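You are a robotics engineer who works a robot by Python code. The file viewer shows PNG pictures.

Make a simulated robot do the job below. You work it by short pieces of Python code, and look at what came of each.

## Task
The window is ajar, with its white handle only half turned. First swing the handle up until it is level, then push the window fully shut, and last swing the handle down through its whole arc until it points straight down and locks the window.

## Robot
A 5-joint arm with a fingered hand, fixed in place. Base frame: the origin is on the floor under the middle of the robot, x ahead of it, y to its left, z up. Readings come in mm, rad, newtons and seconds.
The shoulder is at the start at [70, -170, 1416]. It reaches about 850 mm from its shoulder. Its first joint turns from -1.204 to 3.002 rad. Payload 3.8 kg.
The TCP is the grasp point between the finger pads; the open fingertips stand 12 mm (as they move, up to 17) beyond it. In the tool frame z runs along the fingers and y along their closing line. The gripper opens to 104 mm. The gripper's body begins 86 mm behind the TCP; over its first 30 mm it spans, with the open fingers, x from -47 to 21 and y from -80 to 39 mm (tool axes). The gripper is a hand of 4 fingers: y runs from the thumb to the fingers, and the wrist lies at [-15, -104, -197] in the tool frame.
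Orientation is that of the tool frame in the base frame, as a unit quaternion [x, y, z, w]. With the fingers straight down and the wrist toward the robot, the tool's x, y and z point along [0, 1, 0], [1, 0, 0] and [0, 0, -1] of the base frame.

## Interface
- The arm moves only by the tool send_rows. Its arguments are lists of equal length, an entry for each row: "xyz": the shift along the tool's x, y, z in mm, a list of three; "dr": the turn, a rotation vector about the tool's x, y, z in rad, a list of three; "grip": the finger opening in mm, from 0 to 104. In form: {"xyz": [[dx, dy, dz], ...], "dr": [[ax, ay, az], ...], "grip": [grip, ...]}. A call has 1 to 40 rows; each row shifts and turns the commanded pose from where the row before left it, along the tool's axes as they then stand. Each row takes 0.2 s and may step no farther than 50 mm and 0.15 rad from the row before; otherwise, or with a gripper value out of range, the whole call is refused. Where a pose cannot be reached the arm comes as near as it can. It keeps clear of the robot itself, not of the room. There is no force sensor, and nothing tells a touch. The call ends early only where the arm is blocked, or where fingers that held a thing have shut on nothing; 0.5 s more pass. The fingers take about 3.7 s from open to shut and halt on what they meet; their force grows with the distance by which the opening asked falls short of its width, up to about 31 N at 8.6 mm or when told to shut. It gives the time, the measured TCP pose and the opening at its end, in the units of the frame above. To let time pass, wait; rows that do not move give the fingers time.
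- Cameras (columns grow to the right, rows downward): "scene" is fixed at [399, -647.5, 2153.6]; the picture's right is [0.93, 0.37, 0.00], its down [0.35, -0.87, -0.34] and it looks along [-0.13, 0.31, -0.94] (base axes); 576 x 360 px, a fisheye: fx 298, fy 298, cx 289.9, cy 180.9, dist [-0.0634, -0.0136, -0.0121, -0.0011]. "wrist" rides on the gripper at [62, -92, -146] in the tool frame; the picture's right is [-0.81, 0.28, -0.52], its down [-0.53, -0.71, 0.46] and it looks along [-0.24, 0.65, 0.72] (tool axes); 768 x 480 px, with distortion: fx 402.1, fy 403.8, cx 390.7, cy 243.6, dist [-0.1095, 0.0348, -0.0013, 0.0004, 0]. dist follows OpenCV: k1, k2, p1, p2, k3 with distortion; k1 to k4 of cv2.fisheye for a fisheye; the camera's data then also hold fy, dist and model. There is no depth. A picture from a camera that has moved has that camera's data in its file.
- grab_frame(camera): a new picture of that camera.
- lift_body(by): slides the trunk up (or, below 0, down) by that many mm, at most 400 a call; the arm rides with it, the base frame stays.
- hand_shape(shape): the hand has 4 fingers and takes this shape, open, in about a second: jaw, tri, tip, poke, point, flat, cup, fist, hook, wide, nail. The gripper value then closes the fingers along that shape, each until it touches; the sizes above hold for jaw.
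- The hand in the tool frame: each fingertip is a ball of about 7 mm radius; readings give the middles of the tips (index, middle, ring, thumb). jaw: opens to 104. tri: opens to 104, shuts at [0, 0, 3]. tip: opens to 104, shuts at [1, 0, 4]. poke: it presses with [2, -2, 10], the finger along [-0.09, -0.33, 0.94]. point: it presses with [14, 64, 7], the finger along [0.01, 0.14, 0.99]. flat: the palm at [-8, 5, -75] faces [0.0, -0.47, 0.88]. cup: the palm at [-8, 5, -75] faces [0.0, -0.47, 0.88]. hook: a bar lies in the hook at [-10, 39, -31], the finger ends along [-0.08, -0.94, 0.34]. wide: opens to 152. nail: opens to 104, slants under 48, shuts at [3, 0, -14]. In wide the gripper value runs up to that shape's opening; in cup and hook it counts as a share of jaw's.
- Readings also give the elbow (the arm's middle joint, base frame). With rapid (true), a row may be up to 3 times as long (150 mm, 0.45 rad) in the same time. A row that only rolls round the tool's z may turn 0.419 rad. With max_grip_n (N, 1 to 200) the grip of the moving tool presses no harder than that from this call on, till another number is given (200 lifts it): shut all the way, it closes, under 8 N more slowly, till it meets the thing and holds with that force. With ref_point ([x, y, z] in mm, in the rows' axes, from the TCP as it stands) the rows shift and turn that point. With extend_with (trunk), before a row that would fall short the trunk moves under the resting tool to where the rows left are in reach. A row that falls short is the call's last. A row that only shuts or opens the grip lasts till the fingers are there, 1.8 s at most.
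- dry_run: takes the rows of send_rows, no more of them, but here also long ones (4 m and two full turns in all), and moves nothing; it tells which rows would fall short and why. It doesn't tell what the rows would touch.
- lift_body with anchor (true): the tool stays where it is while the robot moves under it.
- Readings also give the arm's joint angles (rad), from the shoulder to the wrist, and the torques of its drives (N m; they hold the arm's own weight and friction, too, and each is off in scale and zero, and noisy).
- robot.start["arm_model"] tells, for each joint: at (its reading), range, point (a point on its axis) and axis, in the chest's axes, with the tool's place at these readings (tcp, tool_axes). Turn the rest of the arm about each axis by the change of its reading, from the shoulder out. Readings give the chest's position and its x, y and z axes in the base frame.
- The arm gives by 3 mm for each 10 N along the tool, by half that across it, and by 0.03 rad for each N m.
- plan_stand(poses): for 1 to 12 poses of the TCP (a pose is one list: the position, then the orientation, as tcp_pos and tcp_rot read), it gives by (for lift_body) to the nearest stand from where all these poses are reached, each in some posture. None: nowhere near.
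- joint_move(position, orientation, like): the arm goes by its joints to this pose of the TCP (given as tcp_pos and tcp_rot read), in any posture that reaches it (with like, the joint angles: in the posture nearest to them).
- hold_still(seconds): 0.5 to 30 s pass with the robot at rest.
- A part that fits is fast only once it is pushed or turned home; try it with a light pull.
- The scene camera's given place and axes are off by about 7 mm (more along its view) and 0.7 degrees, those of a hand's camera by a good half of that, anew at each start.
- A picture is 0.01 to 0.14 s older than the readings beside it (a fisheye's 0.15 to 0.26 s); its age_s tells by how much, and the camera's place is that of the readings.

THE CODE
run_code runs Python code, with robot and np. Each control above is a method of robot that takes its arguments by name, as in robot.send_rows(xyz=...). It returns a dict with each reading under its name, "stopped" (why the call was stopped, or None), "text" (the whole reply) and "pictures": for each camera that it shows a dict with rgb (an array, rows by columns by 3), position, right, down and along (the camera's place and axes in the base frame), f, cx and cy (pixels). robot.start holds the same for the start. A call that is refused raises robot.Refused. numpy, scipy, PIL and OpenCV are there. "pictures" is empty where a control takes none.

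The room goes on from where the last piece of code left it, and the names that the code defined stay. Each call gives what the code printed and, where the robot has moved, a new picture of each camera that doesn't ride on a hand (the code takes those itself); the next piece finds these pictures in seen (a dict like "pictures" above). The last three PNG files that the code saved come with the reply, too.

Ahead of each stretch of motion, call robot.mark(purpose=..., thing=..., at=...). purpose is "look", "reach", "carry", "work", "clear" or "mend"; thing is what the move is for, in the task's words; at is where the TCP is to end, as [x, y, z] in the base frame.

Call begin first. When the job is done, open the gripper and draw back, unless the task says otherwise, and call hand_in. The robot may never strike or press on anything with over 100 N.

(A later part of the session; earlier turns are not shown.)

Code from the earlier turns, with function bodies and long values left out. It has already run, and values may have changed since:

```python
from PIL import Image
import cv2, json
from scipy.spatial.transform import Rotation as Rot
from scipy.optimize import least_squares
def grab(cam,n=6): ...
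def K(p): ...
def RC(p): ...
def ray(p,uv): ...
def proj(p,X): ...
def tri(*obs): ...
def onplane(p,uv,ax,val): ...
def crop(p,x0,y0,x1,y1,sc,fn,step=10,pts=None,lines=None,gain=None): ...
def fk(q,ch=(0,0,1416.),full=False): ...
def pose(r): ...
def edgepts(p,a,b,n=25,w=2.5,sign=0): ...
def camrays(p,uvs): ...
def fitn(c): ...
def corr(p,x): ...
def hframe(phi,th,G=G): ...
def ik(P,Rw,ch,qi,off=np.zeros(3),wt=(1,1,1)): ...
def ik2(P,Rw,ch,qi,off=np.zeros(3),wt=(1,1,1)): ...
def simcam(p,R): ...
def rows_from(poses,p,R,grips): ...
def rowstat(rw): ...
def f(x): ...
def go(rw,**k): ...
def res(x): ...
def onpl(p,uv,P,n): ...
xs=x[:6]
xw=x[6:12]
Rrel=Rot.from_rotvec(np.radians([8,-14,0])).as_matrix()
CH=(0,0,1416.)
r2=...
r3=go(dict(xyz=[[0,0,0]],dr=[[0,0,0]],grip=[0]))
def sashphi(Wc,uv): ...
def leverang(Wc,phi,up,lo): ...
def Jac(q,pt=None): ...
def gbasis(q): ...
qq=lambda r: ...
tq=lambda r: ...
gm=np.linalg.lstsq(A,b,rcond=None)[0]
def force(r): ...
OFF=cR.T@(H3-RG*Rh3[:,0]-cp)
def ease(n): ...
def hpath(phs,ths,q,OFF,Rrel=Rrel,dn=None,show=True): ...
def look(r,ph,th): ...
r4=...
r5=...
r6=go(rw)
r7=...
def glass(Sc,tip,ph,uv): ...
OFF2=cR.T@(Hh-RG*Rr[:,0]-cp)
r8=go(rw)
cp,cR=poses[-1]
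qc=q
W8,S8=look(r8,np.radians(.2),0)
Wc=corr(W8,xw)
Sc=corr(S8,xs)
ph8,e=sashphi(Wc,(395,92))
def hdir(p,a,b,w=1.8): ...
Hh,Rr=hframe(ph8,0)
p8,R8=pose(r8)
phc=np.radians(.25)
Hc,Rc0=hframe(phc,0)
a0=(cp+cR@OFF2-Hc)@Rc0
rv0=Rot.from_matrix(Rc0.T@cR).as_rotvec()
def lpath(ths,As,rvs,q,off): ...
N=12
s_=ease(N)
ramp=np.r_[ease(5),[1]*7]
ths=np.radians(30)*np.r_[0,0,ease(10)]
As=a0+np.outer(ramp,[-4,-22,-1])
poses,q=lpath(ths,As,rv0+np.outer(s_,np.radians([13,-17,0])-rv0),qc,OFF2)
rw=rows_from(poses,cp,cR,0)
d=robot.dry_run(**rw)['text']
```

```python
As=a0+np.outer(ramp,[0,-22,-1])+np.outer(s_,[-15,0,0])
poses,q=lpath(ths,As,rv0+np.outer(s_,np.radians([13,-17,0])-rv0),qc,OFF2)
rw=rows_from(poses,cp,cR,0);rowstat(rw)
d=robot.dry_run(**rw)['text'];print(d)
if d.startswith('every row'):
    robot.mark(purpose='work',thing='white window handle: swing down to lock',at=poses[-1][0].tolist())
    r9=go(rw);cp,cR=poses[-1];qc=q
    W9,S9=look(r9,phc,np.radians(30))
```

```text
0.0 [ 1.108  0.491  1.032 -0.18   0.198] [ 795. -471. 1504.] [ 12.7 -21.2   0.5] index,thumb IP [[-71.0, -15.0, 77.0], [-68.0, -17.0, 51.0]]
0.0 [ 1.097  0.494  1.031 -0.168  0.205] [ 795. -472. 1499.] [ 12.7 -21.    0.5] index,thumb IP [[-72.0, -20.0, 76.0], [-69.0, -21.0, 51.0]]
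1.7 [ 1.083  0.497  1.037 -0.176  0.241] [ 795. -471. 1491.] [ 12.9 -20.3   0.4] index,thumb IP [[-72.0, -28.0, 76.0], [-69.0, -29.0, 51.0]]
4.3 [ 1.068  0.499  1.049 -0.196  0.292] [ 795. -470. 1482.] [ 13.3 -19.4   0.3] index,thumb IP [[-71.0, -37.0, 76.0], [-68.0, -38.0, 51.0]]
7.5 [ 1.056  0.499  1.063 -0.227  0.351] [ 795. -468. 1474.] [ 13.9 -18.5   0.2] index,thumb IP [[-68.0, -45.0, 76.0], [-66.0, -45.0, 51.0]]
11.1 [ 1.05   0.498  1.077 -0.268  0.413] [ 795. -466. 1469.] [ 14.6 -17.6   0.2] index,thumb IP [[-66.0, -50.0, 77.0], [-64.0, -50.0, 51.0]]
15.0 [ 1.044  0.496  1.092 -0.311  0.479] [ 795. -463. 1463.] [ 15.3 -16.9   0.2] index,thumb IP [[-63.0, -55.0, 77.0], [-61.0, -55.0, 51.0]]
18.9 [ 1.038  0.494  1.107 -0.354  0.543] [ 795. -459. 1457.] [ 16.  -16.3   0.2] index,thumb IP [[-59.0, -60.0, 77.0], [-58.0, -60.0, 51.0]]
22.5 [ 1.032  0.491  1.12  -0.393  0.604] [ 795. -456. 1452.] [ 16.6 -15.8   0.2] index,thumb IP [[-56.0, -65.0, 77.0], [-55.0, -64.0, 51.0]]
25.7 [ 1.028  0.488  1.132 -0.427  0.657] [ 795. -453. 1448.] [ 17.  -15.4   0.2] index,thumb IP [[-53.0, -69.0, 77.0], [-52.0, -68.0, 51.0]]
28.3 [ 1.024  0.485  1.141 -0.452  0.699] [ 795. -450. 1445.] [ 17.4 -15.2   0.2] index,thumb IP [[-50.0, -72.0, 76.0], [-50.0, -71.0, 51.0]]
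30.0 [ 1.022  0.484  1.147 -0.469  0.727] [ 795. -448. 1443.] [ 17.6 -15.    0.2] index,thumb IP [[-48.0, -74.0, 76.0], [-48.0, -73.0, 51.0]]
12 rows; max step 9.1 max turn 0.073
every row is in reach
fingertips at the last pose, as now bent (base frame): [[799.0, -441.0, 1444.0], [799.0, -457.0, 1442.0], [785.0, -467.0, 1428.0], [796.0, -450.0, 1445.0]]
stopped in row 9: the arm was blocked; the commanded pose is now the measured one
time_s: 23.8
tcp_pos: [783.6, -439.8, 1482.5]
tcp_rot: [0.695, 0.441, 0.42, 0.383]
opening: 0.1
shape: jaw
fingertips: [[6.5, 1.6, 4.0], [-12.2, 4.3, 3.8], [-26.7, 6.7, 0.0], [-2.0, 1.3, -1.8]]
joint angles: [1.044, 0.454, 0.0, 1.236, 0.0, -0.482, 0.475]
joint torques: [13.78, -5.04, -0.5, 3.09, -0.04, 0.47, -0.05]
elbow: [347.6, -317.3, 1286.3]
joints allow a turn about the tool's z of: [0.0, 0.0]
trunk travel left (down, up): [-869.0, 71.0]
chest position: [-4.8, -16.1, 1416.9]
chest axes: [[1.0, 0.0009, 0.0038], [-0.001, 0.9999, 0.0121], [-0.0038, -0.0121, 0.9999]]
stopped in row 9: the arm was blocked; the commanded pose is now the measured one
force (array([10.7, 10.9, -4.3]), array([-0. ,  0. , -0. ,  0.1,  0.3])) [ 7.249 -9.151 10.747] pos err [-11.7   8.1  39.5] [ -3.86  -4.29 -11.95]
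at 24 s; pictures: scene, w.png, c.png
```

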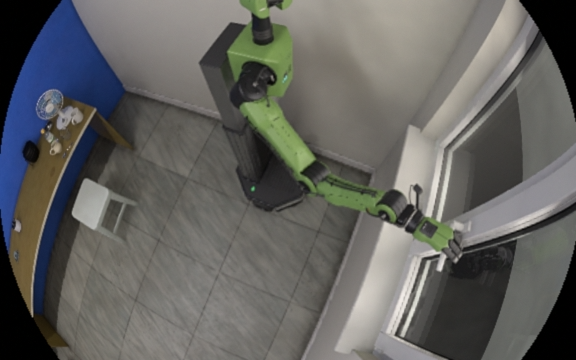

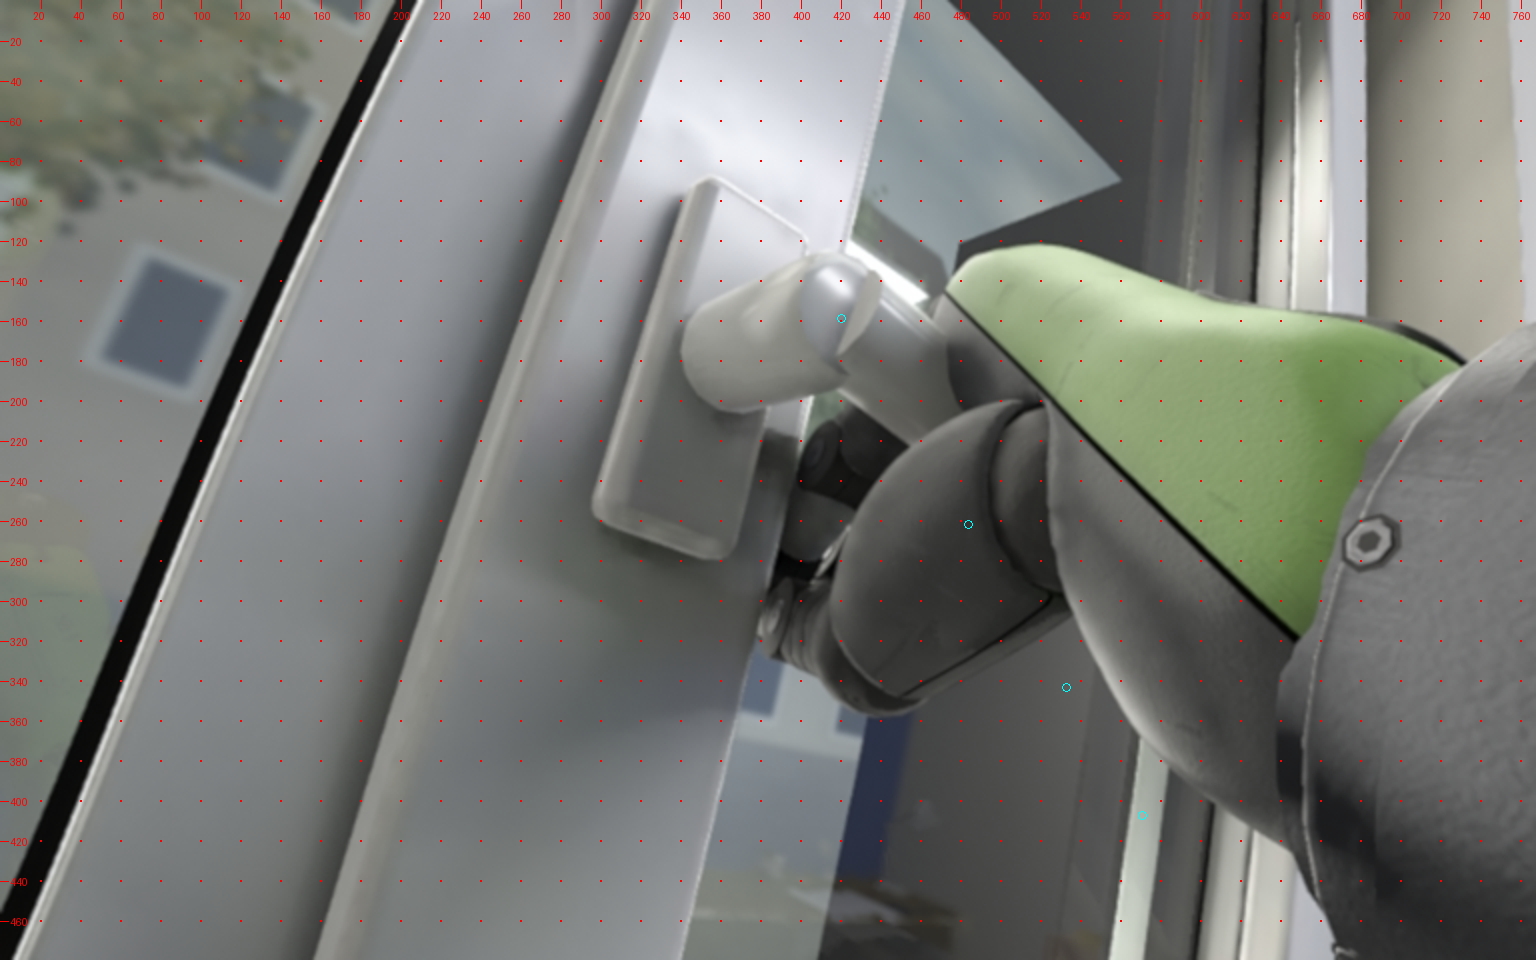

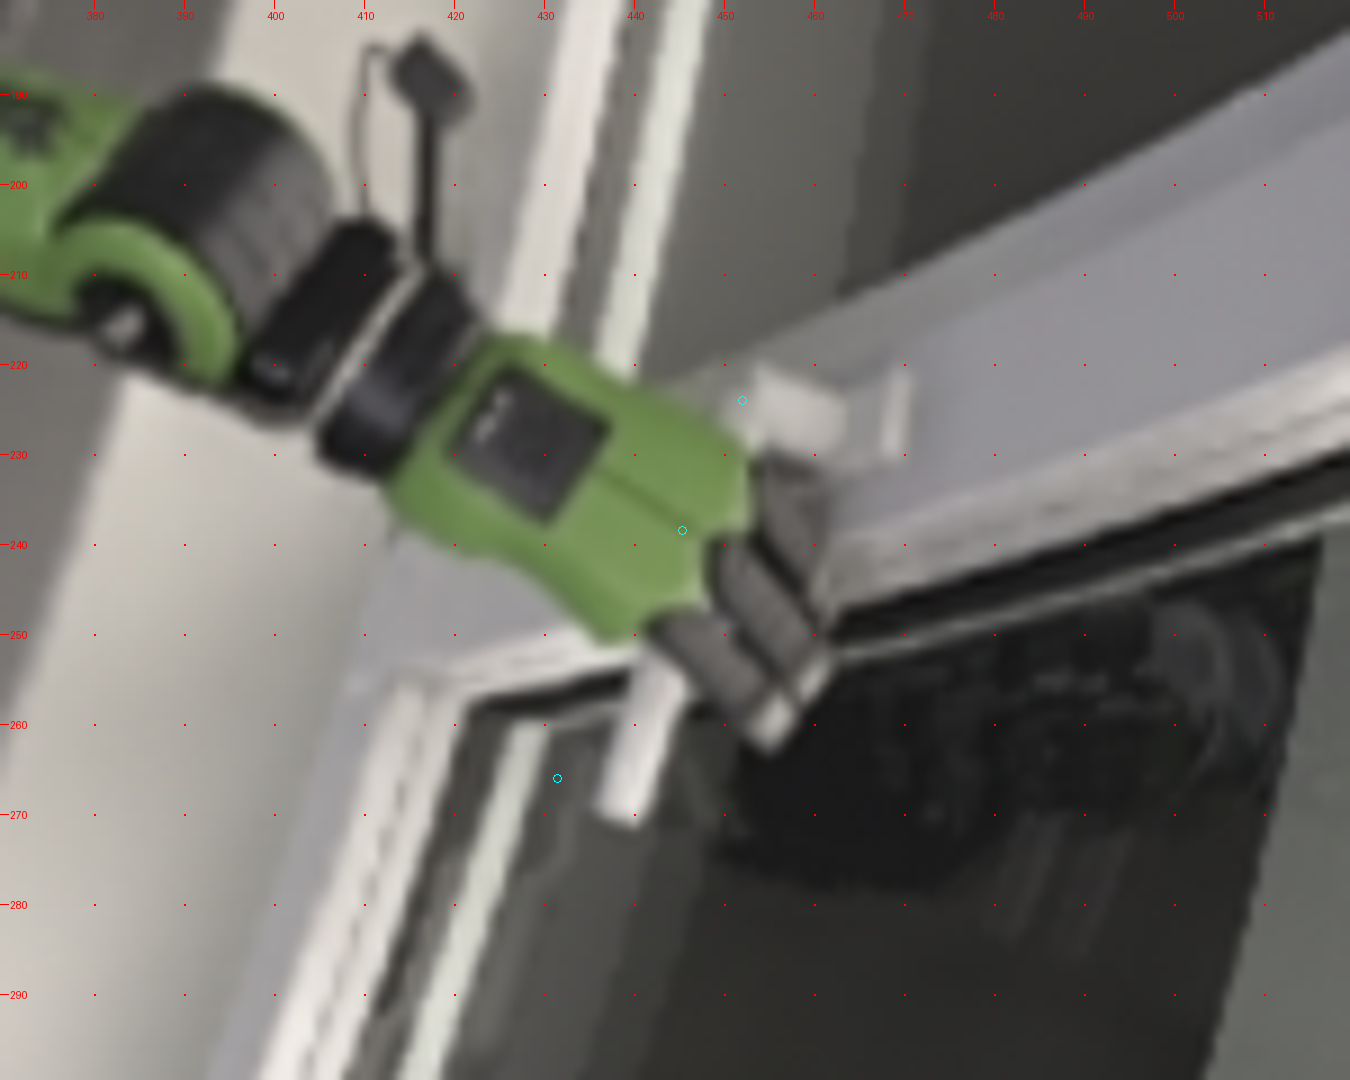

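```python
p9,R9=pose(r9);print('cam in tool',R9.T@(W9['position']-p9))
print('fk in chest frame',fk(qq(r9))[0],fk(qq(r8))[0],fk(qq(r6))[0],fk(qq(r4))[0])
rh=robot.hold_still(seconds=.5);print(rh['text']);print(force(rh))
p9,R9=pose(rh)
Sc=corr(S9,xs)
def tipang(Sc,uv):
    s=least_squares(lambda a:proj(Sc,Hc+2*Rc0[:,2]-120.5*hframe(phc,a[0])[1][:,0])[0]-uv,[.3]);return np.degrees(s.x[0]),s.fun
print(tipang(Sc,(440.7,270.8)),tipang(Sc,(438,270.5)))
th9=np.radians(tipang(Sc,(438,270.5))[0]);_,Rr=hframe(phc,th9)
for r_ in[0,25,50,78,100,120]:print(r_,R9.T@(Hc-r_*Rr[:,0]-p9))
print('tips',(np.array(rh['fingertips'])@R9.T+p9-Hc)@Rc0)
print(np.degrees(Rot.from_matrix(Rr.T@R9).as_rotvec()))
for i,(P,Q_) in enumerate(poses):print(i+1,(p9-P).round(),np.degrees(Rot.from_matrix(Q_.T@R9).as_rotvec()).round(1))
print('sash',hdir(Sc,(421,261),(397,330)),hdir(Sc,(426,262),(402,330)),hdir(Sc,(430,263),(406,330)))
```

```text
cam in tool [  62.148  -91.552 -146.599]
fk in chest frame [ 788.245 -422.784 1485.037] [ 791.409 -471.986 1509.109] [ 678.712 -486.708 1527.277] [ 677.495 -486.994 1510.872]
time_s: 24.3
tcp_pos: [784.5, -439.5, 1482.3]
tcp_rot: [0.693, 0.435, 0.423, 0.39]
opening: 0.1
shape: jaw
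fingertips: [[5.1, -3.5, 1.3], [-13.7, 3.2, 3.7], [-26.7, 2.8, -1.4], [-3.0, 6.4, -2.9]]
joint angles: [1.042, 0.473, 0.0, 1.21, 0.0, -0.443, 0.499]
joint torques: [13.78, -1.19, -0.1, 2.95, 0.0, 0.44, -0.15]
elbow: [347.1, -324.8, 1288.9]
trunk travel left (down, up): [-869.0, 71.0]
chest position: [-3.5, -3.2, 1417.2]
chest axes: [[1.0, 0.0011, 0.0031], [-0.0011, 1.0, 0.0027], [-0.0031, -0.0027, 1.0]]
(array([ 6.1,  6. , -4.7]), array([ 0. , -0. ,  0. , -0.1,  0.2]))
(np.float64(0.2007437130509895), array([0.029, 0.257])) (np.float64(7.798931549666303), array([-0.09 ,  0.477]))
0 [ 33.869   0.893 -77.831]
25 [  9.967   5.711 -72.312]
50 [-13.936  10.528 -66.794]
78 [-40.707  15.924 -60.613]
100 [-61.741  20.164 -55.756]
120 [-80.863  24.018 -51.341]
tips [[-39.355 -37.859  64.239]
 [-59.422 -37.228  63.235]
 [-70.5   -39.075  54.927]
 [-49.313 -29.448  60.872]]
[ 17.201 -14.433   9.179]
1 [-10.  31. -22.] [ 8.4  9.4 14.1]
2 [-10.  32. -17.] [ 8.4  9.2 14.1]
3 [-10.  32.  -9.] [ 7.6  8.2 12.8]
4 [-10.  31.   0.] [ 6.3  6.7 10.7]
5 [-10.  28.   8.] [4.7 5.1 8. ]
6 [-11.  26.  14.] [3.  3.4 4.9]
7 [-11.  23.  19.] [1.2 1.6 1.5]
8 [-11.  20.  25.] [-0.5  0.  -1.9]
9 [-11.  16.  30.] [-2.1 -1.5 -5.1]
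10 [-11.  13.  34.] [-3.4 -2.8 -8. ]
11 [-11.  10.  37.] [ -4.4  -3.8 -10.3]
12 [-11.   8.  39.] [ -5.   -4.4 -11.8]
sash (0.11, 40, 0.1) (-0.07, 40, 0.12) (0.2, 39, 0.11)
at 24 s; pictures: scene
```

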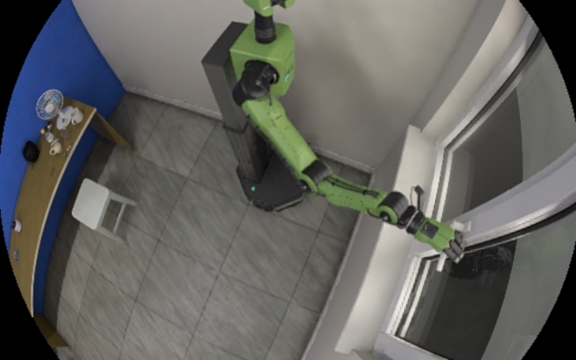

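```python
def J6(q):
    p,R,jp,ja=fk(q,full=True);return np.array([np.r_[np.cross(ja[i],p-jp[i])/1000,ja[i]] for i in range(5)]).T,R
D=[(r2,[.604,.844,1.74,-.695,1.538]),(r3,[.604,.844,1.74,-.695,1.538]),(r4,[.709,.874,1.404,.089,.807]),(r5,[.749,.851,1.348,.211,.626]),(r6,[.76,.844,1.338,.236,.571]),(r7,[.935,.614,1.261,-.117,.387]),(r8,[1.114,.489,1.032,-.187,.194]),(r9,[1.044,.496,1.092,-.311,.479]),(rh,[1.044,.496,1.092,-.311,.479])]
for r,c in D:
    c=np.array(c);J,R=J6(c);w=np.linalg.svd(J.T)[2][5];w/=np.linalg.norm(w[:3])*np.sign(w[2])
    dl=fk(qq(r))[0]-fk(c)[0]
    print('dq',qq(r)-c,'dtau',(tq(r)-gbasis(qq(r))@gm).round(1),'d',dl.round(1),'null',w.round(2),'d.n',(dl@w[:3]).round(1),'F',force(r)[0])
for th in[0,20,40,60,90]:
    _,Rr=hframe(phc,np.radians(th))
    for cz in [1416,1480]:
        q,e=ik2(Hc-90*Rr[:,0],Rr@Rrel,(0,0,cz),qc,OFF,(.7,1,1.5));J,R=J6(q);w=np.linalg.svd(J.T)[2][5];w/=np.linalg.norm(w[:3])*np.sign(w[2]);print(th,cz,q,w.round(2),'in lever frame',(w[:3]@Rr).round(2))
```

```text
dq [ 0.002 -0.004  0.     0.002  0.   ] dtau [-0.5  0.7  0.2 -0.1  0.1] d [0.6 1.5 0.6] null [ 0.16 -0.49  0.86  0.07  0.5   0.48] d.n -0.2 F [-5.5 -0.2 -1.3]
dq [ 0.    -0.003  0.002 -0.001  0.001] dtau [6.4 5.  0.5 0.9 0.3] d [ 0.3  1.5 -0.2] null [ 0.16 -0.49  0.86  0.07  0.5   0.48] d.n -0.9 F [ 0.5 -8.  11.3]
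dq [ 0.005 -0.024 -0.018  0.009 -0.018] dtau [17.2 13.5  2.9  0.9 -0.2] d [ 6.2  1.8 -7.5] null [ 0.82 -0.24  0.53 -0.13  0.23  0.2 ] d.n 0.7 F [ -5.  -18.1  28.4]
dq [ 0.003 -0.027 -0.022  0.009 -0.013] dtau [20.1 11.8  4.7  1.7 -0.2] d [  7.8   1.9 -10.5] null [ 0.83 -0.25  0.49 -0.15  0.2   0.19] d.n 0.9 F [  4.9 -15.   34.7]
dq [ 0.006 -0.029 -0.032  0.024 -0.018] dtau [19.7 13.   6.8  2.  -0.2] d [  8.2   1.4 -10.4] null [ 0.84 -0.25  0.49 -0.16  0.19  0.18] d.n 1.4 F [ -6.4 -12.8  32.2]
dq [ 0.006 -0.003 -0.017  0.024 -0.001] dtau [5.3 2.8 1.5 0.6 0.2] d [ 1.5 -0.4  1. ] null [ 0.46 -0.62  0.64 -0.22  0.38  0.54] d.n 1.6 F [ 4.5 -4.9  8.8]
dq [-0.014  0.01   0.005  0.04   0.012] dtau [ 4.4 -4.2  2.1  0.9  0.3] d [-3.7 -1.9  1.9] null [ 0.11 -0.89  0.44 -0.22  0.31  0.75] d.n 2.2 F [13.2  3.   8.1]
dq [ 0.    -0.042  0.144 -0.171 -0.004] dtau [-3.8 -9.1 -1.7 -0.5 -0.1] d [-7.1 39.6 21.7] null [-0.03 -0.91  0.42 -0.12  0.3   0.78] d.n -26.7 F [10.7 10.9 -4.3]
dq [-0.002 -0.023  0.118 -0.132  0.02 ] dtau [-3.7 -5.4 -1.8 -0.5 -0.2] d [-7.8 27.  20.3] null [-0.03 -0.91  0.42 -0.12  0.3   0.78] d.n -15.9 F [ 6.1  6.  -4.7]
0 1416 [ 0.925  0.643  1.245 -0.083  0.438] [ 0.51 -0.59  0.63 -0.21  0.37  0.5 ] in lever frame [-0.59  0.63  0.5 ]
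0 1480 [ 0.802  0.664  1.243 -0.012  0.498] [ 0.66 -0.52  0.55 -0.17  0.34  0.45] in lever frame [-0.52  0.55  0.66]
20 1416 [ 0.882  0.644  1.353 -0.372  0.765] [ 0.15 -0.74  0.66 -0.1   0.43  0.66] in lever frame [-0.47  0.87  0.15]
20 1480 [ 0.76   0.661  1.347 -0.297  0.826] [ 0.37 -0.67  0.65 -0.06  0.43  0.61] in lever frame [-0.41  0.84  0.36]
40 1416 [ 0.863  0.614  1.439 -0.635  1.062] [-0.24 -0.83  0.51  0.01  0.35  0.71] in lever frame [-0.3   0.92 -0.24]
40 1480 [ 0.737  0.629  1.428 -0.54   1.123] [-0.01 -0.8   0.6   0.05  0.4   0.7 ] in lever frame [-0.22  0.97 -0.02]
60 1416 [ 0.864  0.563  1.506 -0.868  1.339] [-0.44 -0.84  0.32  0.09  0.22  0.66] in lever frame [-0.14  0.89 -0.44]
60 1480 [ 0.731  0.576  1.497 -0.757  1.403] [-0.29 -0.84  0.45  0.12  0.29  0.68] in lever frame [-0.03  0.96 -0.29]
90 1416 [ 0.914  0.457  1.572 -1.193  1.731] [-0.5  -0.86  0.09  0.15  0.06  0.57] in lever frame [ 0.09  0.86 -0.51]
90 1480 [ 0.77   0.47   1.58  -1.073  1.793] [-0.44 -0.87  0.22  0.18  0.12  0.59] in lever frame [ 0.22  0.87 -0.44]
at 24 s; pictures: none, as the robot has not moved
```

```python
d=robot.dry_run(xyz=[[0,0,0]],dr=[[0,0,0]],grip=[0])['text'];print(d)
ft=np.array(json.loads(d.split('(base frame): ')[1].split('\n')[0]));cR=R9.copy();cp=(ft-np.array(rh['fingertips'])@R9.T).mean(0);print(cp,p9,fk(qq(rh),(0,0,1417))[0])
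Sx=corr(grab('scene',8),xs);print('sash',hdir(Sx,(421,261),(397,330)),hdir(Sx,(426,262),(402,330)),hdir(Sx,(430,263),(406,330)))
def edgeshift(Sa,Sb):
    a=edgepts(Sa,(480,245.5),(545,222),n=40,w=2);b=edgepts(Sb,(480,245.5),(545,222),n=40,w=2);return (b.mean(0)-a.mean(0)).round(3),len(a),len(b)
print(edgeshift(corr(S8,xs),Sx))
CH=(0,0,1417.)
def loaded(th,r_,off,rv,Fl,q,show=True):
    # commanded pose so that tool point off lies on the lever at r_, while pressing with Fl (lever frame)
    _,Rr=hframe(phc,th);P=Hc-r_*Rr[:,0];F=-Rr@np.array(Fl,float)
    Rt=Rot.from_rotvec(np.cross(P/1000,F)/6600*[1,1,.5]).as_matrix()
    qa,_=ik2(Rt.T@P,Rt.T@Rr@Rot.from_rotvec(rv).as_matrix(),CH,q,np.array(off,float),(.7,1,1.5))
    pa_,Ra=fk(qa,CH);J,_=J6(qa);w=np.linalg.svd(J.T)[2][5][:3];w/=np.linalg.norm(w);dl=(F-(F@w)*w)/2.7
    qn,_=ik2(pa_-dl,Ra,CH,qa);pc,Rc=fk(qn,CH)
    if show:print(round(np.degrees(th),1),pc.round(),'give',dl.round(),'n',(w@Rr).round(2),'rel',np.degrees(Rot.from_matrix(Rr.T@Rt@Ra).as_rotvec()).round(1),'index,IP',(((np.array([[6,-1,2],[0,-8,-22]])@Ra.T+pa_)@Rt.T-Hc)@Rc0).round().tolist(),'unloaded index',((pc+Rc@[6,-1,2]-Hc)@Rc0).round())
    return (pc,Rc),qn
_,Rr=hframe(phc,th9);rv9=Rot.from_matrix(Rr.T@cR).as_rotvec();r9_=35.;off9=cR.T@(Hc-r9_*Rr[:,0]-cp);print(off9,np.degrees(rv9))
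q=qq(rh);posesA=[];rvA=np.radians([8,-15,0])
for s,sb in zip(ease(6),[.5,.9,1,1,1,1]):
    P_,q=loaded(th9,r9_+(86-r9_)*s,off9+(np.array([0,6,-64])-off9)*sb,rv9+(rvA-rv9)*s,[0,0,0],q);posesA.append(P_)
qA=q;posesB=[];OFF3=np.array([0,13,-66.])
for s,sb in zip(np.r_[0,0,ease(5)],[.35,.75,1,1,1,1,1]):
    P_,q=loaded(th9+(np.radians(22)-th9)*s,86,np.array([0,6,-64])+(OFF3-[0,6,-64])*sb,np.radians([8,-15,2*sb]),np.array([0,-28,12])*sb,q);posesB.append(P_)
rw=rows_from(posesA+posesB,cp,cR,0);rowstat(rw);print(robot.dry_run(**rw)['text'])
```

```text
every row is in reach
fingertips at the last pose, as now bent (base frame): [[793.0, -435.0, 1476.0], [792.0, -456.0, 1477.0], [784.0, -467.0, 1475.0], [789.0, -445.0, 1484.0]]
[ 791.259 -441.085 1478.402] [ 784.5 -439.5 1482.3] [ 787.547 -435.378 1484.593]
sash (0.11, 40, 0.1) (-0.07, 40, 0.12) (0.2, 39, 0.11)
code34:5: RuntimeWarning: Mean of empty slice.
  a=edgepts(Sa,(480,245.5),(545,222),n=40,w=2);b=edgepts(Sb,(480,245.5),(545,222),n=40,w=2);return (b.mean(0)-a.mean(0)).round(3),len(a),len(b)
numpy/_core/_methods.py:136: RuntimeWarning: invalid value encountered in divide
  ret = um.true_divide(
(array([nan, nan]), 0, 0)
[  1.061   8.829 -77.95 ] [ 17.201 -14.433   9.179]
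7.8 [ 786. -447. 1483.] give [0. 0. 0.] n [-0.84  0.54 -0.09] rel [ 15.9 -14.7   8.2] index,IP [[-46.0, -35.0, 67.0], [-45.0, -35.0, 42.0]] unloaded index [-46. -35.  67.]
7.8 [ 782. -456. 1487.] give [0. 0. 0.] n [-0.81  0.58 -0.02] rel [ 14.  -15.1   6.5] index,IP [[-56.0, -31.0, 63.0], [-54.0, -32.0, 37.0]] unloaded index [-56. -31.  63.]
7.8 [ 781. -467. 1488.] give [0. 0. 0.] n [-0.79  0.61  0.1 ] rel [ 11.7 -15.4   4.6] index,IP [[-67.0, -30.0, 63.0], [-66.0, -32.0, 37.0]] unloaded index [-67. -30.  63.]
7.8 [ 782. -479. 1489.] give [0. 0. 0.] n [-0.76  0.61  0.22] rel [  9.5 -15.8   2.7] index,IP [[-79.0, -29.0, 63.0], [-78.0, -32.0, 38.0]] unloaded index [-79. -29.  63.]
7.8 [ 782. -489. 1490.] give [0. 0. 0.] n [-0.73  0.6   0.32] rel [  7.6 -16.1   1.2] index,IP [[-90.0, -28.0, 64.0], [-88.0, -32.0, 38.0]] unloaded index [-90. -28.  64.]
7.8 [ 782. -496. 1491.] give [0. 0. 0.] n [-0.72  0.58  0.38] rel [  6.4 -16.4   0.2] index,IP [[-96.0, -28.0, 64.0], [-94.0, -32.0, 38.0]] unloaded index [-96. -28.  64.]
7.8 [ 788. -496. 1483.] give [-2.  1.  3.] n [-0.73  0.57  0.38] rel [  6.7 -16.2   0.9] index,IP [[-95.0, -30.0, 64.0], [-94.0, -34.0, 39.0]] unloaded index [-96. -35.  69.]
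7.8 [ 794. -497. 1475.] give [-4.  1.  6.] n [-0.74  0.55  0.38] rel [  7.  -15.9   1.6] index,IP [[-94.0, -34.0, 65.0], [-93.0, -37.0, 39.0]] unloaded index [-97. -44.  76.]
9.8 [ 798. -494. 1465.] give [-6.  2.  8.] n [-0.74  0.58  0.34] rel [  7.8 -15.1   2. ] index,IP [[-92.0, -39.0, 65.0], [-90.0, -43.0, 39.0]] unloaded index [-94. -53.  80.]
13.1 [ 798. -490. 1460.] give [-6.  2.  8.] n [-0.72  0.63  0.27] rel [  9.  -14.3   1.9] index,IP [[-88.0, -46.0, 64.0], [-87.0, -49.0, 39.0]] unloaded index [-90. -58.  79.]
16.7 [ 797. -486. 1454.] give [-6.  2.  7.] n [-0.7   0.69  0.19] rel [ 10.4 -13.6   1.9] index,IP [[-84.0, -52.0, 64.0], [-83.0, -55.0, 38.0]] unloaded index [-85. -64.  78.]
20.0 [ 796. -481. 1448.] give [-5.  3.  7.] n [-0.67  0.73  0.12] rel [ 11.6 -13.1   2. ] index,IP [[-79.0, -58.0, 64.0], [-79.0, -60.0, 38.0]] unloaded index [-81. -69.  77.]
22.0 [ 796. -478. 1445.] give [-5.  3.  6.] n [-0.65  0.75  0.07] rel [ 12.3 -12.9   2. ] index,IP [[-77.0, -61.0, 63.0], [-76.0, -63.0, 38.0]] unloaded index [-78. -72.  77.]
13 rows; max step 12.0 max turn 0.072
every row is in reach
fingertips at the last pose, as now bent (base frame): [[796.0, -473.0, 1444.0], [796.0, -493.0, 1442.0], [788.0, -504.0, 1438.0], [793.0, -483.0, 1450.0]]
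at 24 s; pictures: scene
```

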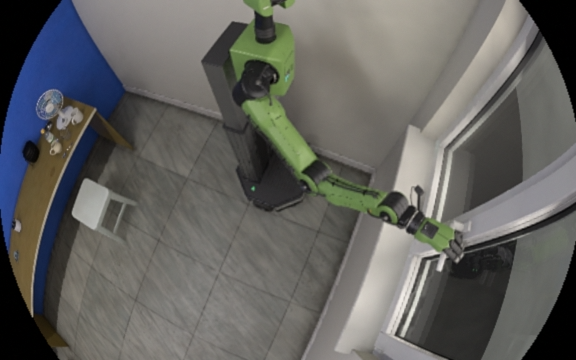

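```python
def cmdpose(tips):
    def ft(v):
        d=robot.dry_run(xyz=[list(map(float,v))],dr=[[0,0,0]],grip=[0])['text']
        return np.array(json.loads(d.split('(base frame): ')[1].split('\n')[0])),d
    f0,_=ft([0,0,0]);A=[]
    for v in np.eye(3):
        f1,d=ft(-v*500);A.append((f0-f1).mean(0)/500)
    print(d);A=np.array(A).T;U,s,V=np.linalg.svd(A);print(s);R=U@V
    return (f0-np.array(tips)@R.T).mean(0),R
cp_,cR_=cmdpose(rh['fingertips']);print(cp_,np.degrees(Rot.from_matrix(R9.T@cR_).as_rotvec()))
qx,e=ik2(cp_,cR_,CH,qq(rh));print(qx,e,np.degrees(Rot.from_matrix(cR_.T@fk(qx)[1]).as_rotvec()))
```

```text
would fall short: row 1 (row 1: the arm can't take that pose from this posture; short by 401.0 mm and 0.017 rad; no clear posture reaches the last pose from here; with extend_with the robot looks for a place from which the rows are in reach)
fingertips at the last pose, as now bent (base frame): [[333.0, -343.0, 1649.0], [332.0, -364.0, 1650.0], [324.0, -375.0, 1648.0], [330.0, -353.0, 1657.0]]
[1.001 1.    0.999]
[ 791.338 -441.095 1478.254] [ 0.274 -0.808 -0.662]
[ 1.047  0.474  1.176 -0.421  0.482] [-0. -0.  0.] [ 0.003  0.004 -0.003]
at 24 s; pictures: scene
```

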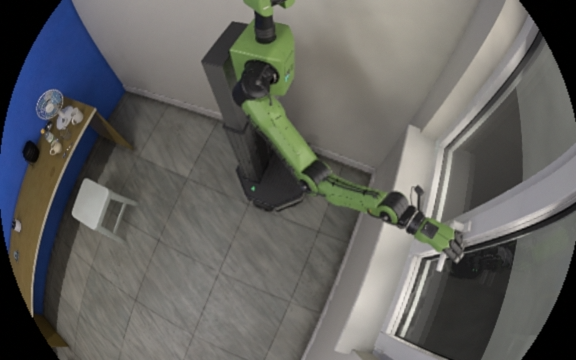

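```python
cp,cR=cp_,cR_
rw=rows_from(posesA,cp,cR,0);rowstat(rw)
robot.mark(purpose='mend',thing='white window handle: shift the hand out for leverage',at=posesA[-1][0].tolist())
r10=go(rw);cp,cR=posesA[-1];qc=qA
W10,S10=look(r10,phc,th9);Sx=corr(S10,xs)
print('sash',hdir(Sx,(421,261),(397,330)),hdir(Sx,(426,262),(402,330)),hdir(Sx,(430,263),(406,330)))
Image.open('w.png').save('w0.png')
if r10['stopped'] is None and np.linalg.norm(pose(r10)[0]-cp)<8:
    rw=rows_from(posesB,cp,cR,0);rowstat(rw)
    robot.mark(purpose='work',thing='white window handle: swing down to lock',at=posesB[-1][0].tolist())
    r11=go(rw);cp,cR=posesB[-1];qc=q
    W11,S11=look(r11,phc,np.radians(22))
```

```text
6 rows; max step 12.0 max turn 0.051
None
time_s: 26.7
tcp_pos: [782.3, -494.2, 1489.7]
tcp_rot: [0.628, 0.423, 0.427, 0.493]
opening: 0.1
shape: jaw
fingertips: [[9.8, -0.3, 3.3], [-11.7, 3.8, 3.6], [-27.8, 3.5, 0.0], [-1.3, 4.0, -3.3]]
joint angles: [1.054, 0.552, 0.0, 0.99, 0.0, -0.028, 0.435]
joint torques: [16.54, 5.72, -0.05, 5.54, 0.06, 0.72, 0.13]
elbow: [335.5, -348.1, 1299.7]
joints allow a turn about the tool's z of: [0.0, 0.0]
trunk travel left (down, up): [-869.0, 71.0]
chest position: [-0.4, -0.2, 1416.1]
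chest axes: [[1.0, 0.0, -0.0001], [0.0, 1.0, 0.0001], [0.0001, -0.0001, 1.0]]
force (array([-6.2,  1.3, -1.7]), array([-0. , -0. , -0.1,  0.3, -0.1])) [ 1.084 -1.864 -6.194] pos err [-0.2  1.5 -1.1] [0.05 0.11 0.09]
sash (0.14, 39, 0.11) (-0.07, 39, 0.13) (0.22, 36, 0.13)
7 rows; max step 10.8 max turn 0.072
None
time_s: 28.6
tcp_pos: [782.8, -471.3, 1452.6]
tcp_rot: [0.699, 0.402, 0.483, 0.341]
opening: 0.5
shape: jaw
fingertips: [[11.8, 5.3, 5.4], [-11.1, 1.0, 4.2], [-27.6, 1.6, 0.6], [0.1, 0.0, -4.2]]
joint angles: [0.993, 0.508, 0.0, 1.141, 0.0, -0.33, 0.698]
joint torques: [-1.14, -12.91, -0.03, -1.55, 0.03, -1.68, -0.8]
elbow: [331.7, -334.0, 1278.9]
joints allow a turn about the tool's z of: [0.0, 0.0]
trunk travel left (down, up): [-869.0, 71.0]
chest position: [-6.9, -15.6, 1415.8]
chest axes: [[1.0, -0.0009, 0.0059], [0.0009, 0.9999, 0.0113], [-0.0059, -0.0113, 0.9999]]
force (array([ -0.8,  24.8, -26.1]), array([ 0.1, -0. ,  0.1, -0.6,  0.7])) [ 13.22  -33.491  -0.692] pos err [-12.9   6.7   7.3] [1.48 1.06 1.47]
at 29 s; pictures: scene, w0.png, w.png, c.png
```

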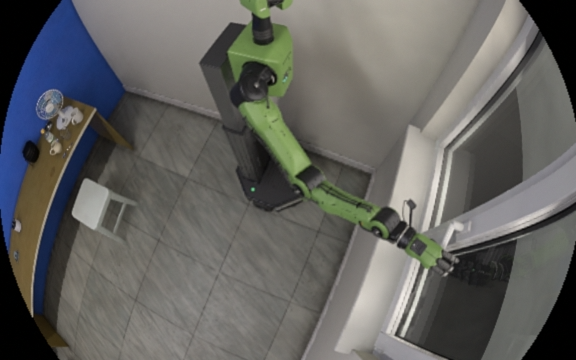

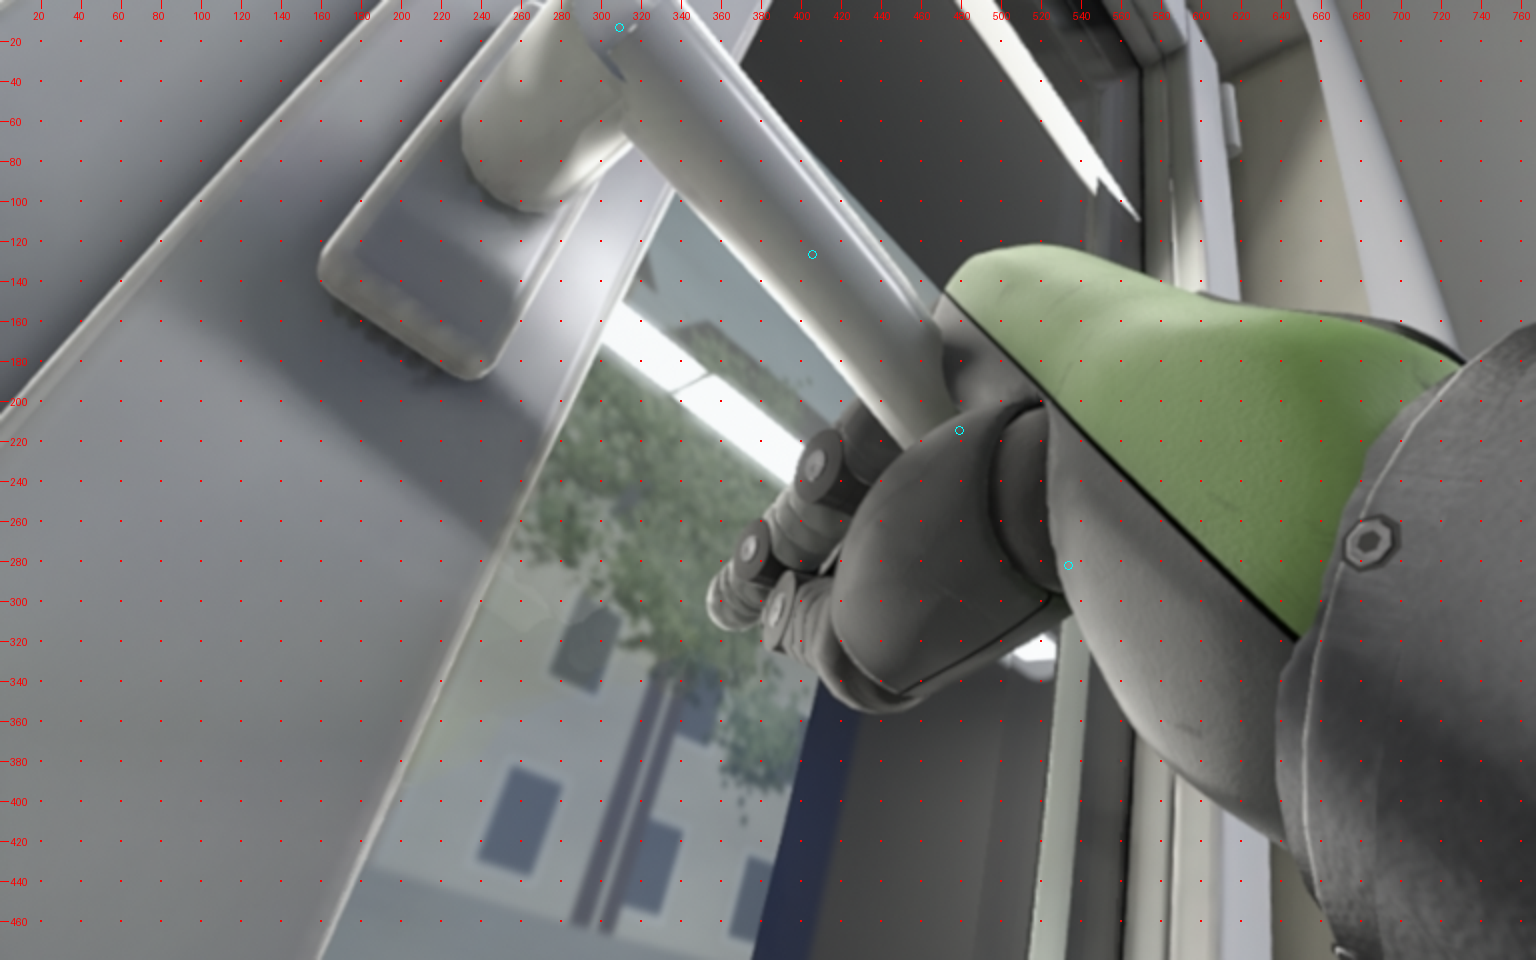

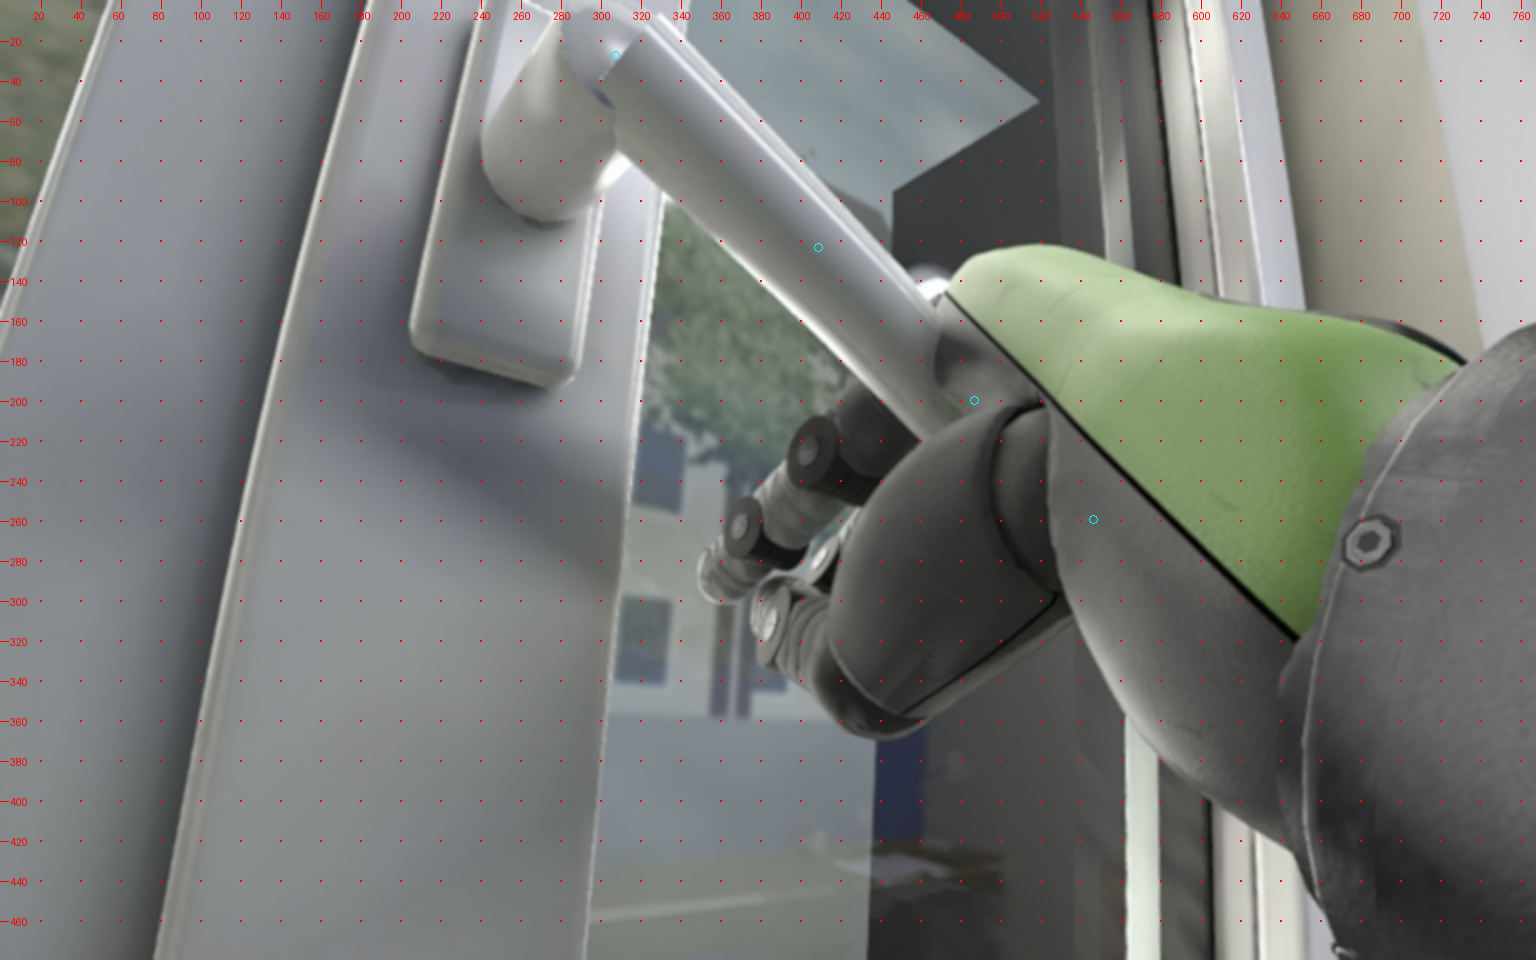

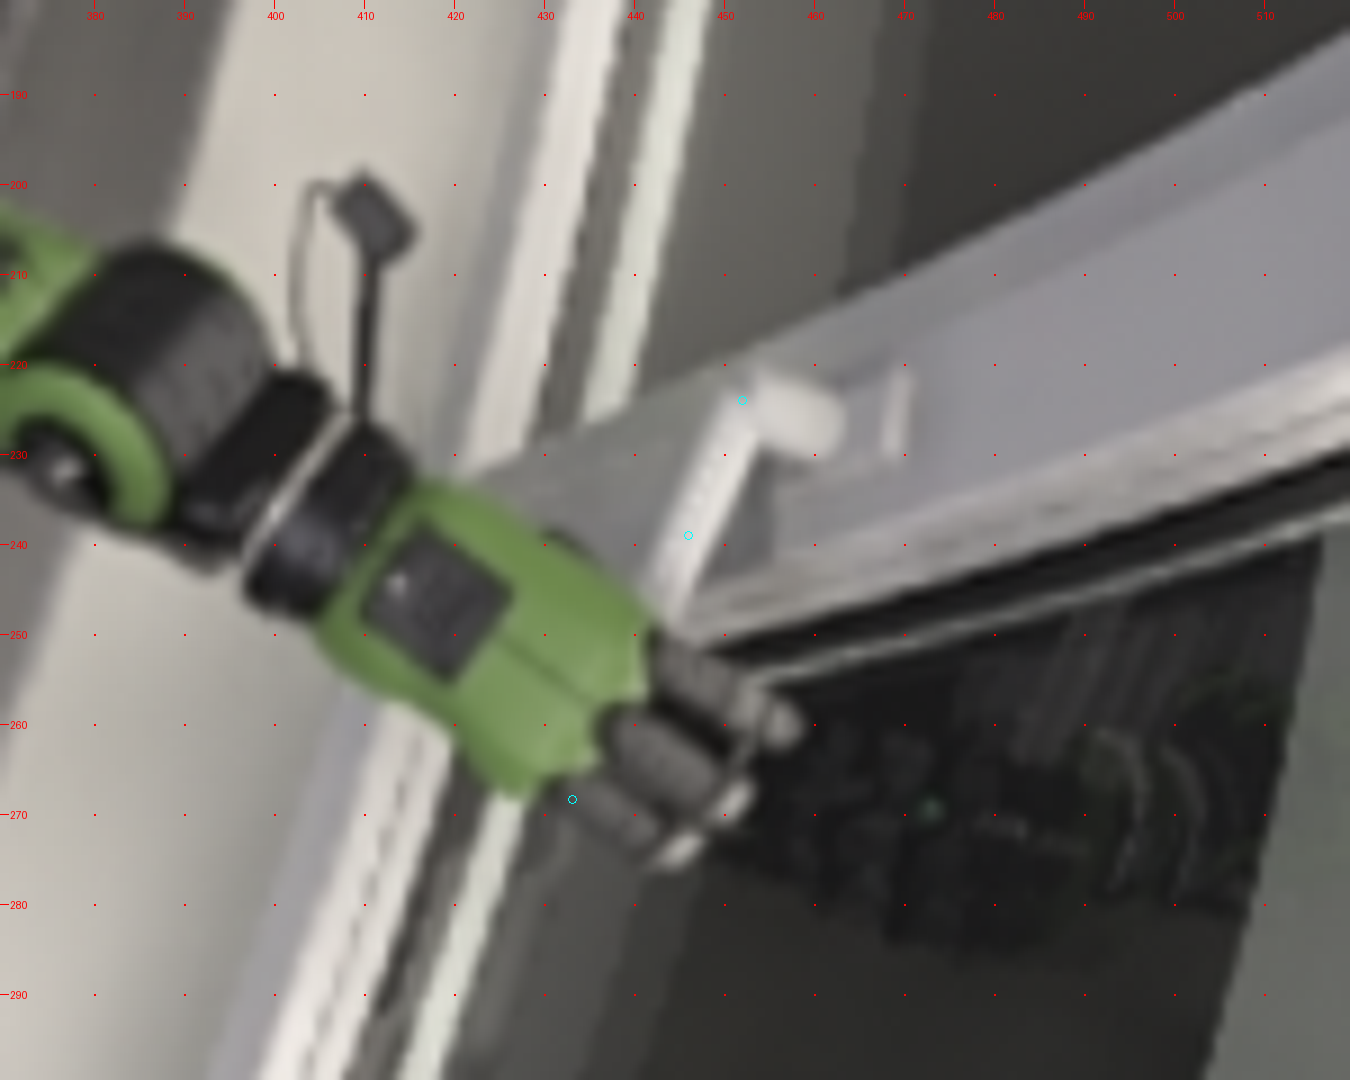

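```python
def state(r,th):
    p,R=pose(r);_,Rr=hframe(phc,th)
    for r_ in[0,70,86,100,120]:print(r_,(R.T@(Hc-r_*Rr[:,0]-p)).round(1))
    print('tips',((np.array(r['fingertips'])@R.T+p-Hc)@Rc0).round(1).tolist(),'rel',np.degrees(Rot.from_matrix(Rr.T@R).as_rotvec()).round(1))
Wc=corr(W10,xw);print(leverang(Wc,phc,((345,2),(369,30),(460,137)),((317,71),(370,128),(440,205))))
Wc=corr(W11,xw);la=leverang(Wc,phc,((331,6),(400,77),(456,142)),((312,76),(390,149),(459,218)));print(la)
state(r11,np.radians(la[0]+.5))
p11,R11=pose(r11);print('cam in tool',R11.T@(W11['position']-p11),'fk',fk(qq(r11))[0],'cmd',cp,qc,qq(r11))
Sx=corr(S11,xs);print('sash',hdir(Sx,(421,261),(397,330)),hdir(Sx,(426,262),(402,330)),hdir(Sx,(430,263),(406,330)))
print(cmdpose(r11['fingertips'])[0])
```

```text
(np.float64(5.26), [[3.9, 15.6], [6.6, -13.1]])
(np.float64(25.01), [[25.4, 13.1], [24.6, -11.3]])
0 [ 81.5   8.2 -84.4]
70 [ 13.2  10.3 -69.5]
86 [ -2.4  10.7 -66.1]
100 [-16.1  11.1 -63.1]
120 [-35.7  11.7 -58.8]
tips [[-69.1, -57.5, 69.7], [-87.5, -70.1, 62.6], [-102.1, -75.1, 55.8], [-76.3, -63.9, 56.8]] rel [ 13.5 -12.4   0.2]
cam in tool [  62.291  -92.192 -147.256] fk [ 789.703 -455.265 1451.619] cmd [ 795.723 -478.009 1445.282] [ 1.021  0.522  1.024 -0.216  0.68 ] [ 0.993  0.508  1.141 -0.33   0.698]
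sash (0.17, 39, 0.11) (-0.06, 37, 0.13) (0.15, 37, 0.14)
would fall short: row 1 (row 1: the arm can't take that pose from this posture; short by 288.0 mm and 0.017 rad; no clear posture reaches the last pose from here; with extend_with the robot looks for a place from which the rows are in reach)
fingertips at the last pose, as now bent (base frame): [[328.0, -411.0, 1595.0], [322.0, -430.0, 1583.0], [314.0, -445.0, 1579.0], [316.0, -419.0, 1589.0]]
[1.001 1.    0.999]
[ 795.397 -477.964 1444.685]
at 29 s; pictures: scene
```

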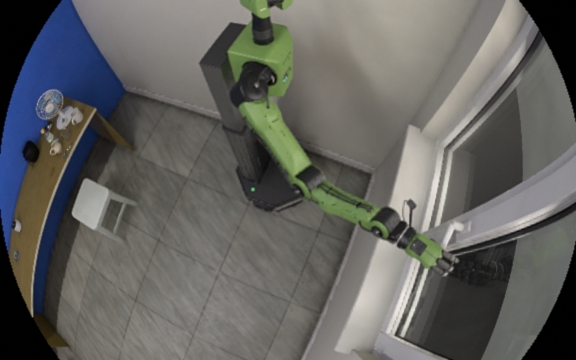

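```python
q=qc;posesC=[]
plan=[(24,13,-66,1,1),(28,13,-66,1,1),(32.5,13,-66,1,.9),(36,13,-65,.95,.7),(38,11,-62,.5,.2),(39.5,8,-55,0,0),(40,7,-45,0,0),(40,7,-36,0,0),(40,7,-31,0,0)]
for th,y,z,ft_,fn in plan:
    P_,q=loaded(np.radians(th),88,[0,y,z],np.radians([8,-15,2*ft_]),[0,-28*ft_,12*fn],q);posesC.append(P_)
rw=rows_from(posesC,cp,cR,0);rowstat(rw);d=robot.dry_run(**rw)['text'];print(d)
if d.startswith('every row'):
    robot.mark(purpose='work',thing='white window handle: swing down to lock',at=posesC[-1][0].tolist())
    r12=go(rw);cp,cR=posesC[-1];qc=q
    W12,S12=look(r12,phc,np.radians(40));state(r12,np.radians(40))
    Sx=corr(S12,xs);print('sash',hdir(Sx,(421,261),(397,330)),hdir(Sx,(426,262),(402,330)),hdir(Sx,(430,263),(406,330)))
```

```text
24.0 [ 795. -477. 1442.] give [-5.  3.  6.] n [-0.63  0.77  0.03] rel [ 12.8 -12.7   2.1] index,IP [[-76.0, -65.0, 63.0], [-76.0, -67.0, 37.0]] unloaded index [-77. -75.  76.]
28.0 [ 794. -470. 1436.] give [-4.  3.  5.] n [-0.59  0.8  -0.05] rel [ 14.1 -12.5   2.2] index,IP [[-70.0, -71.0, 62.0], [-70.0, -73.0, 37.0]] unloaded index [-70. -81.  75.]
32.5 [ 791. -463. 1430.] give [-3.  3.  5.] n [-0.54  0.83 -0.14] rel [ 15.3 -12.4   2.3] index,IP [[-63.0, -78.0, 62.0], [-64.0, -78.0, 36.0]] unloaded index [-63. -86.  72.]
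36.0 [ 787. -456. 1427.] give [-1.  2.  4.] n [-0.5   0.84 -0.19] rel [ 16.  -12.4   2.3] index,IP [[-58.0, -82.0, 60.0], [-58.0, -82.0, 35.0]] unloaded index [-57. -89.  68.]
38.0 [ 780. -456. 1431.] give [0. 1. 2.] n [-0.46  0.86 -0.21] rel [ 15.9 -12.7   1.5] index,IP [[-57.0, -82.0, 58.0], [-57.0, -82.0, 32.0]] unloaded index [-56. -85.  61.]
39.5 [ 771. -457. 1437.] give [0. 0. 0.] n [-0.41  0.88 -0.23] rel [ 15.5 -13.    0.5] index,IP [[-58.0, -79.0, 52.0], [-58.0, -79.0, 27.0]] unloaded index [-58. -79.  52.]
40.0 [ 762. -458. 1441.] give [0. 0. 0.] n [-0.39  0.89 -0.24] rel [ 15.3 -13.2   0.5] index,IP [[-58.0, -75.0, 43.0], [-58.0, -75.0, 18.0]] unloaded index [-58. -75.  43.]
40.0 [ 754. -458. 1444.] give [0. 0. 0.] n [-0.37  0.9  -0.25] rel [ 15.1 -13.3   0.5] index,IP [[-58.0, -72.0, 35.0], [-58.0, -72.0, 9.0]] unloaded index [-58. -72.  35.]
40.0 [ 749. -458. 1446.] give [0. 0. 0.] n [-0.35  0.9  -0.26] rel [ 14.9 -13.4   0.5] index,IP [[-58.0, -70.0, 30.0], [-58.0, -70.0, 5.0]] unloaded index [-58. -70.  30.]
9 rows; max step 10.4 max turn 0.085
every row is in reach
fingertips at the last pose, as now bent (base frame): [[758.0, -452.0, 1454.0], [751.0, -467.0, 1438.0], [743.0, -480.0, 1429.0], [745.0, -457.0, 1446.0]]
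stopped in row 9: the arm was blocked; the commanded pose is now the measured one
time_s: 31.2
tcp_pos: [774.0, -438.2, 1429.8]
tcp_rot: [0.765, 0.362, 0.498, 0.191]
opening: 1.1
shape: jaw
fingertips: [[7.8, 5.2, 4.9], [-11.6, 1.4, 2.6], [-27.5, 3.3, -0.2], [-1.4, 0.1, -4.4]]
joint angles: [0.956, 0.442, 0.0, 1.41, 0.0, -0.778, 0.894]
joint torques: [13.46, -3.87, -0.51, 7.5, 0.01, 1.3, -0.26]
elbow: [336.5, -315.4, 1261.8]
joints allow a turn about the tool's z of: [0.0, 0.0]
trunk travel left (down, up): [-869.0, 71.0]
chest position: [5.3, -46.1, 1417.7]
chest axes: [[1.0, -0.0002, -0.0037], [0.0003, 0.9995, 0.033], [0.0037, -0.033, 0.9994]]
stopped in row 9: the arm was blocked; the commanded pose is now the measured one
force (array([-13.9,  18.8,  -5.6]), array([ 0.2, -0.1, -0. , -0.6,  0.3])) [ 10.848 -16.413 -13.818] pos err [ 24.7  19.6 -15.8] [ 6.98 -0.5   1.47]
0 [ 74.4   9.5 -82.1]
70 [  6.6  15.9 -66.1]
86 [ -8.9  17.4 -62.5]
100 [-22.5  18.7 -59.3]
120 [-41.9  20.5 -54.7]
tips [[-41.0, -81.9, 60.3], [-53.0, -95.4, 52.1], [-66.3, -102.9, 46.4], [-45.0, -86.9, 47.9]] rel [ 21.7 -14.    2.7]
sash (0.42, 40, 0.1) (0.19, 39, 0.13) (0.42, 39, 0.11)
at 31 s; pictures: scene, w.png, c.png
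```

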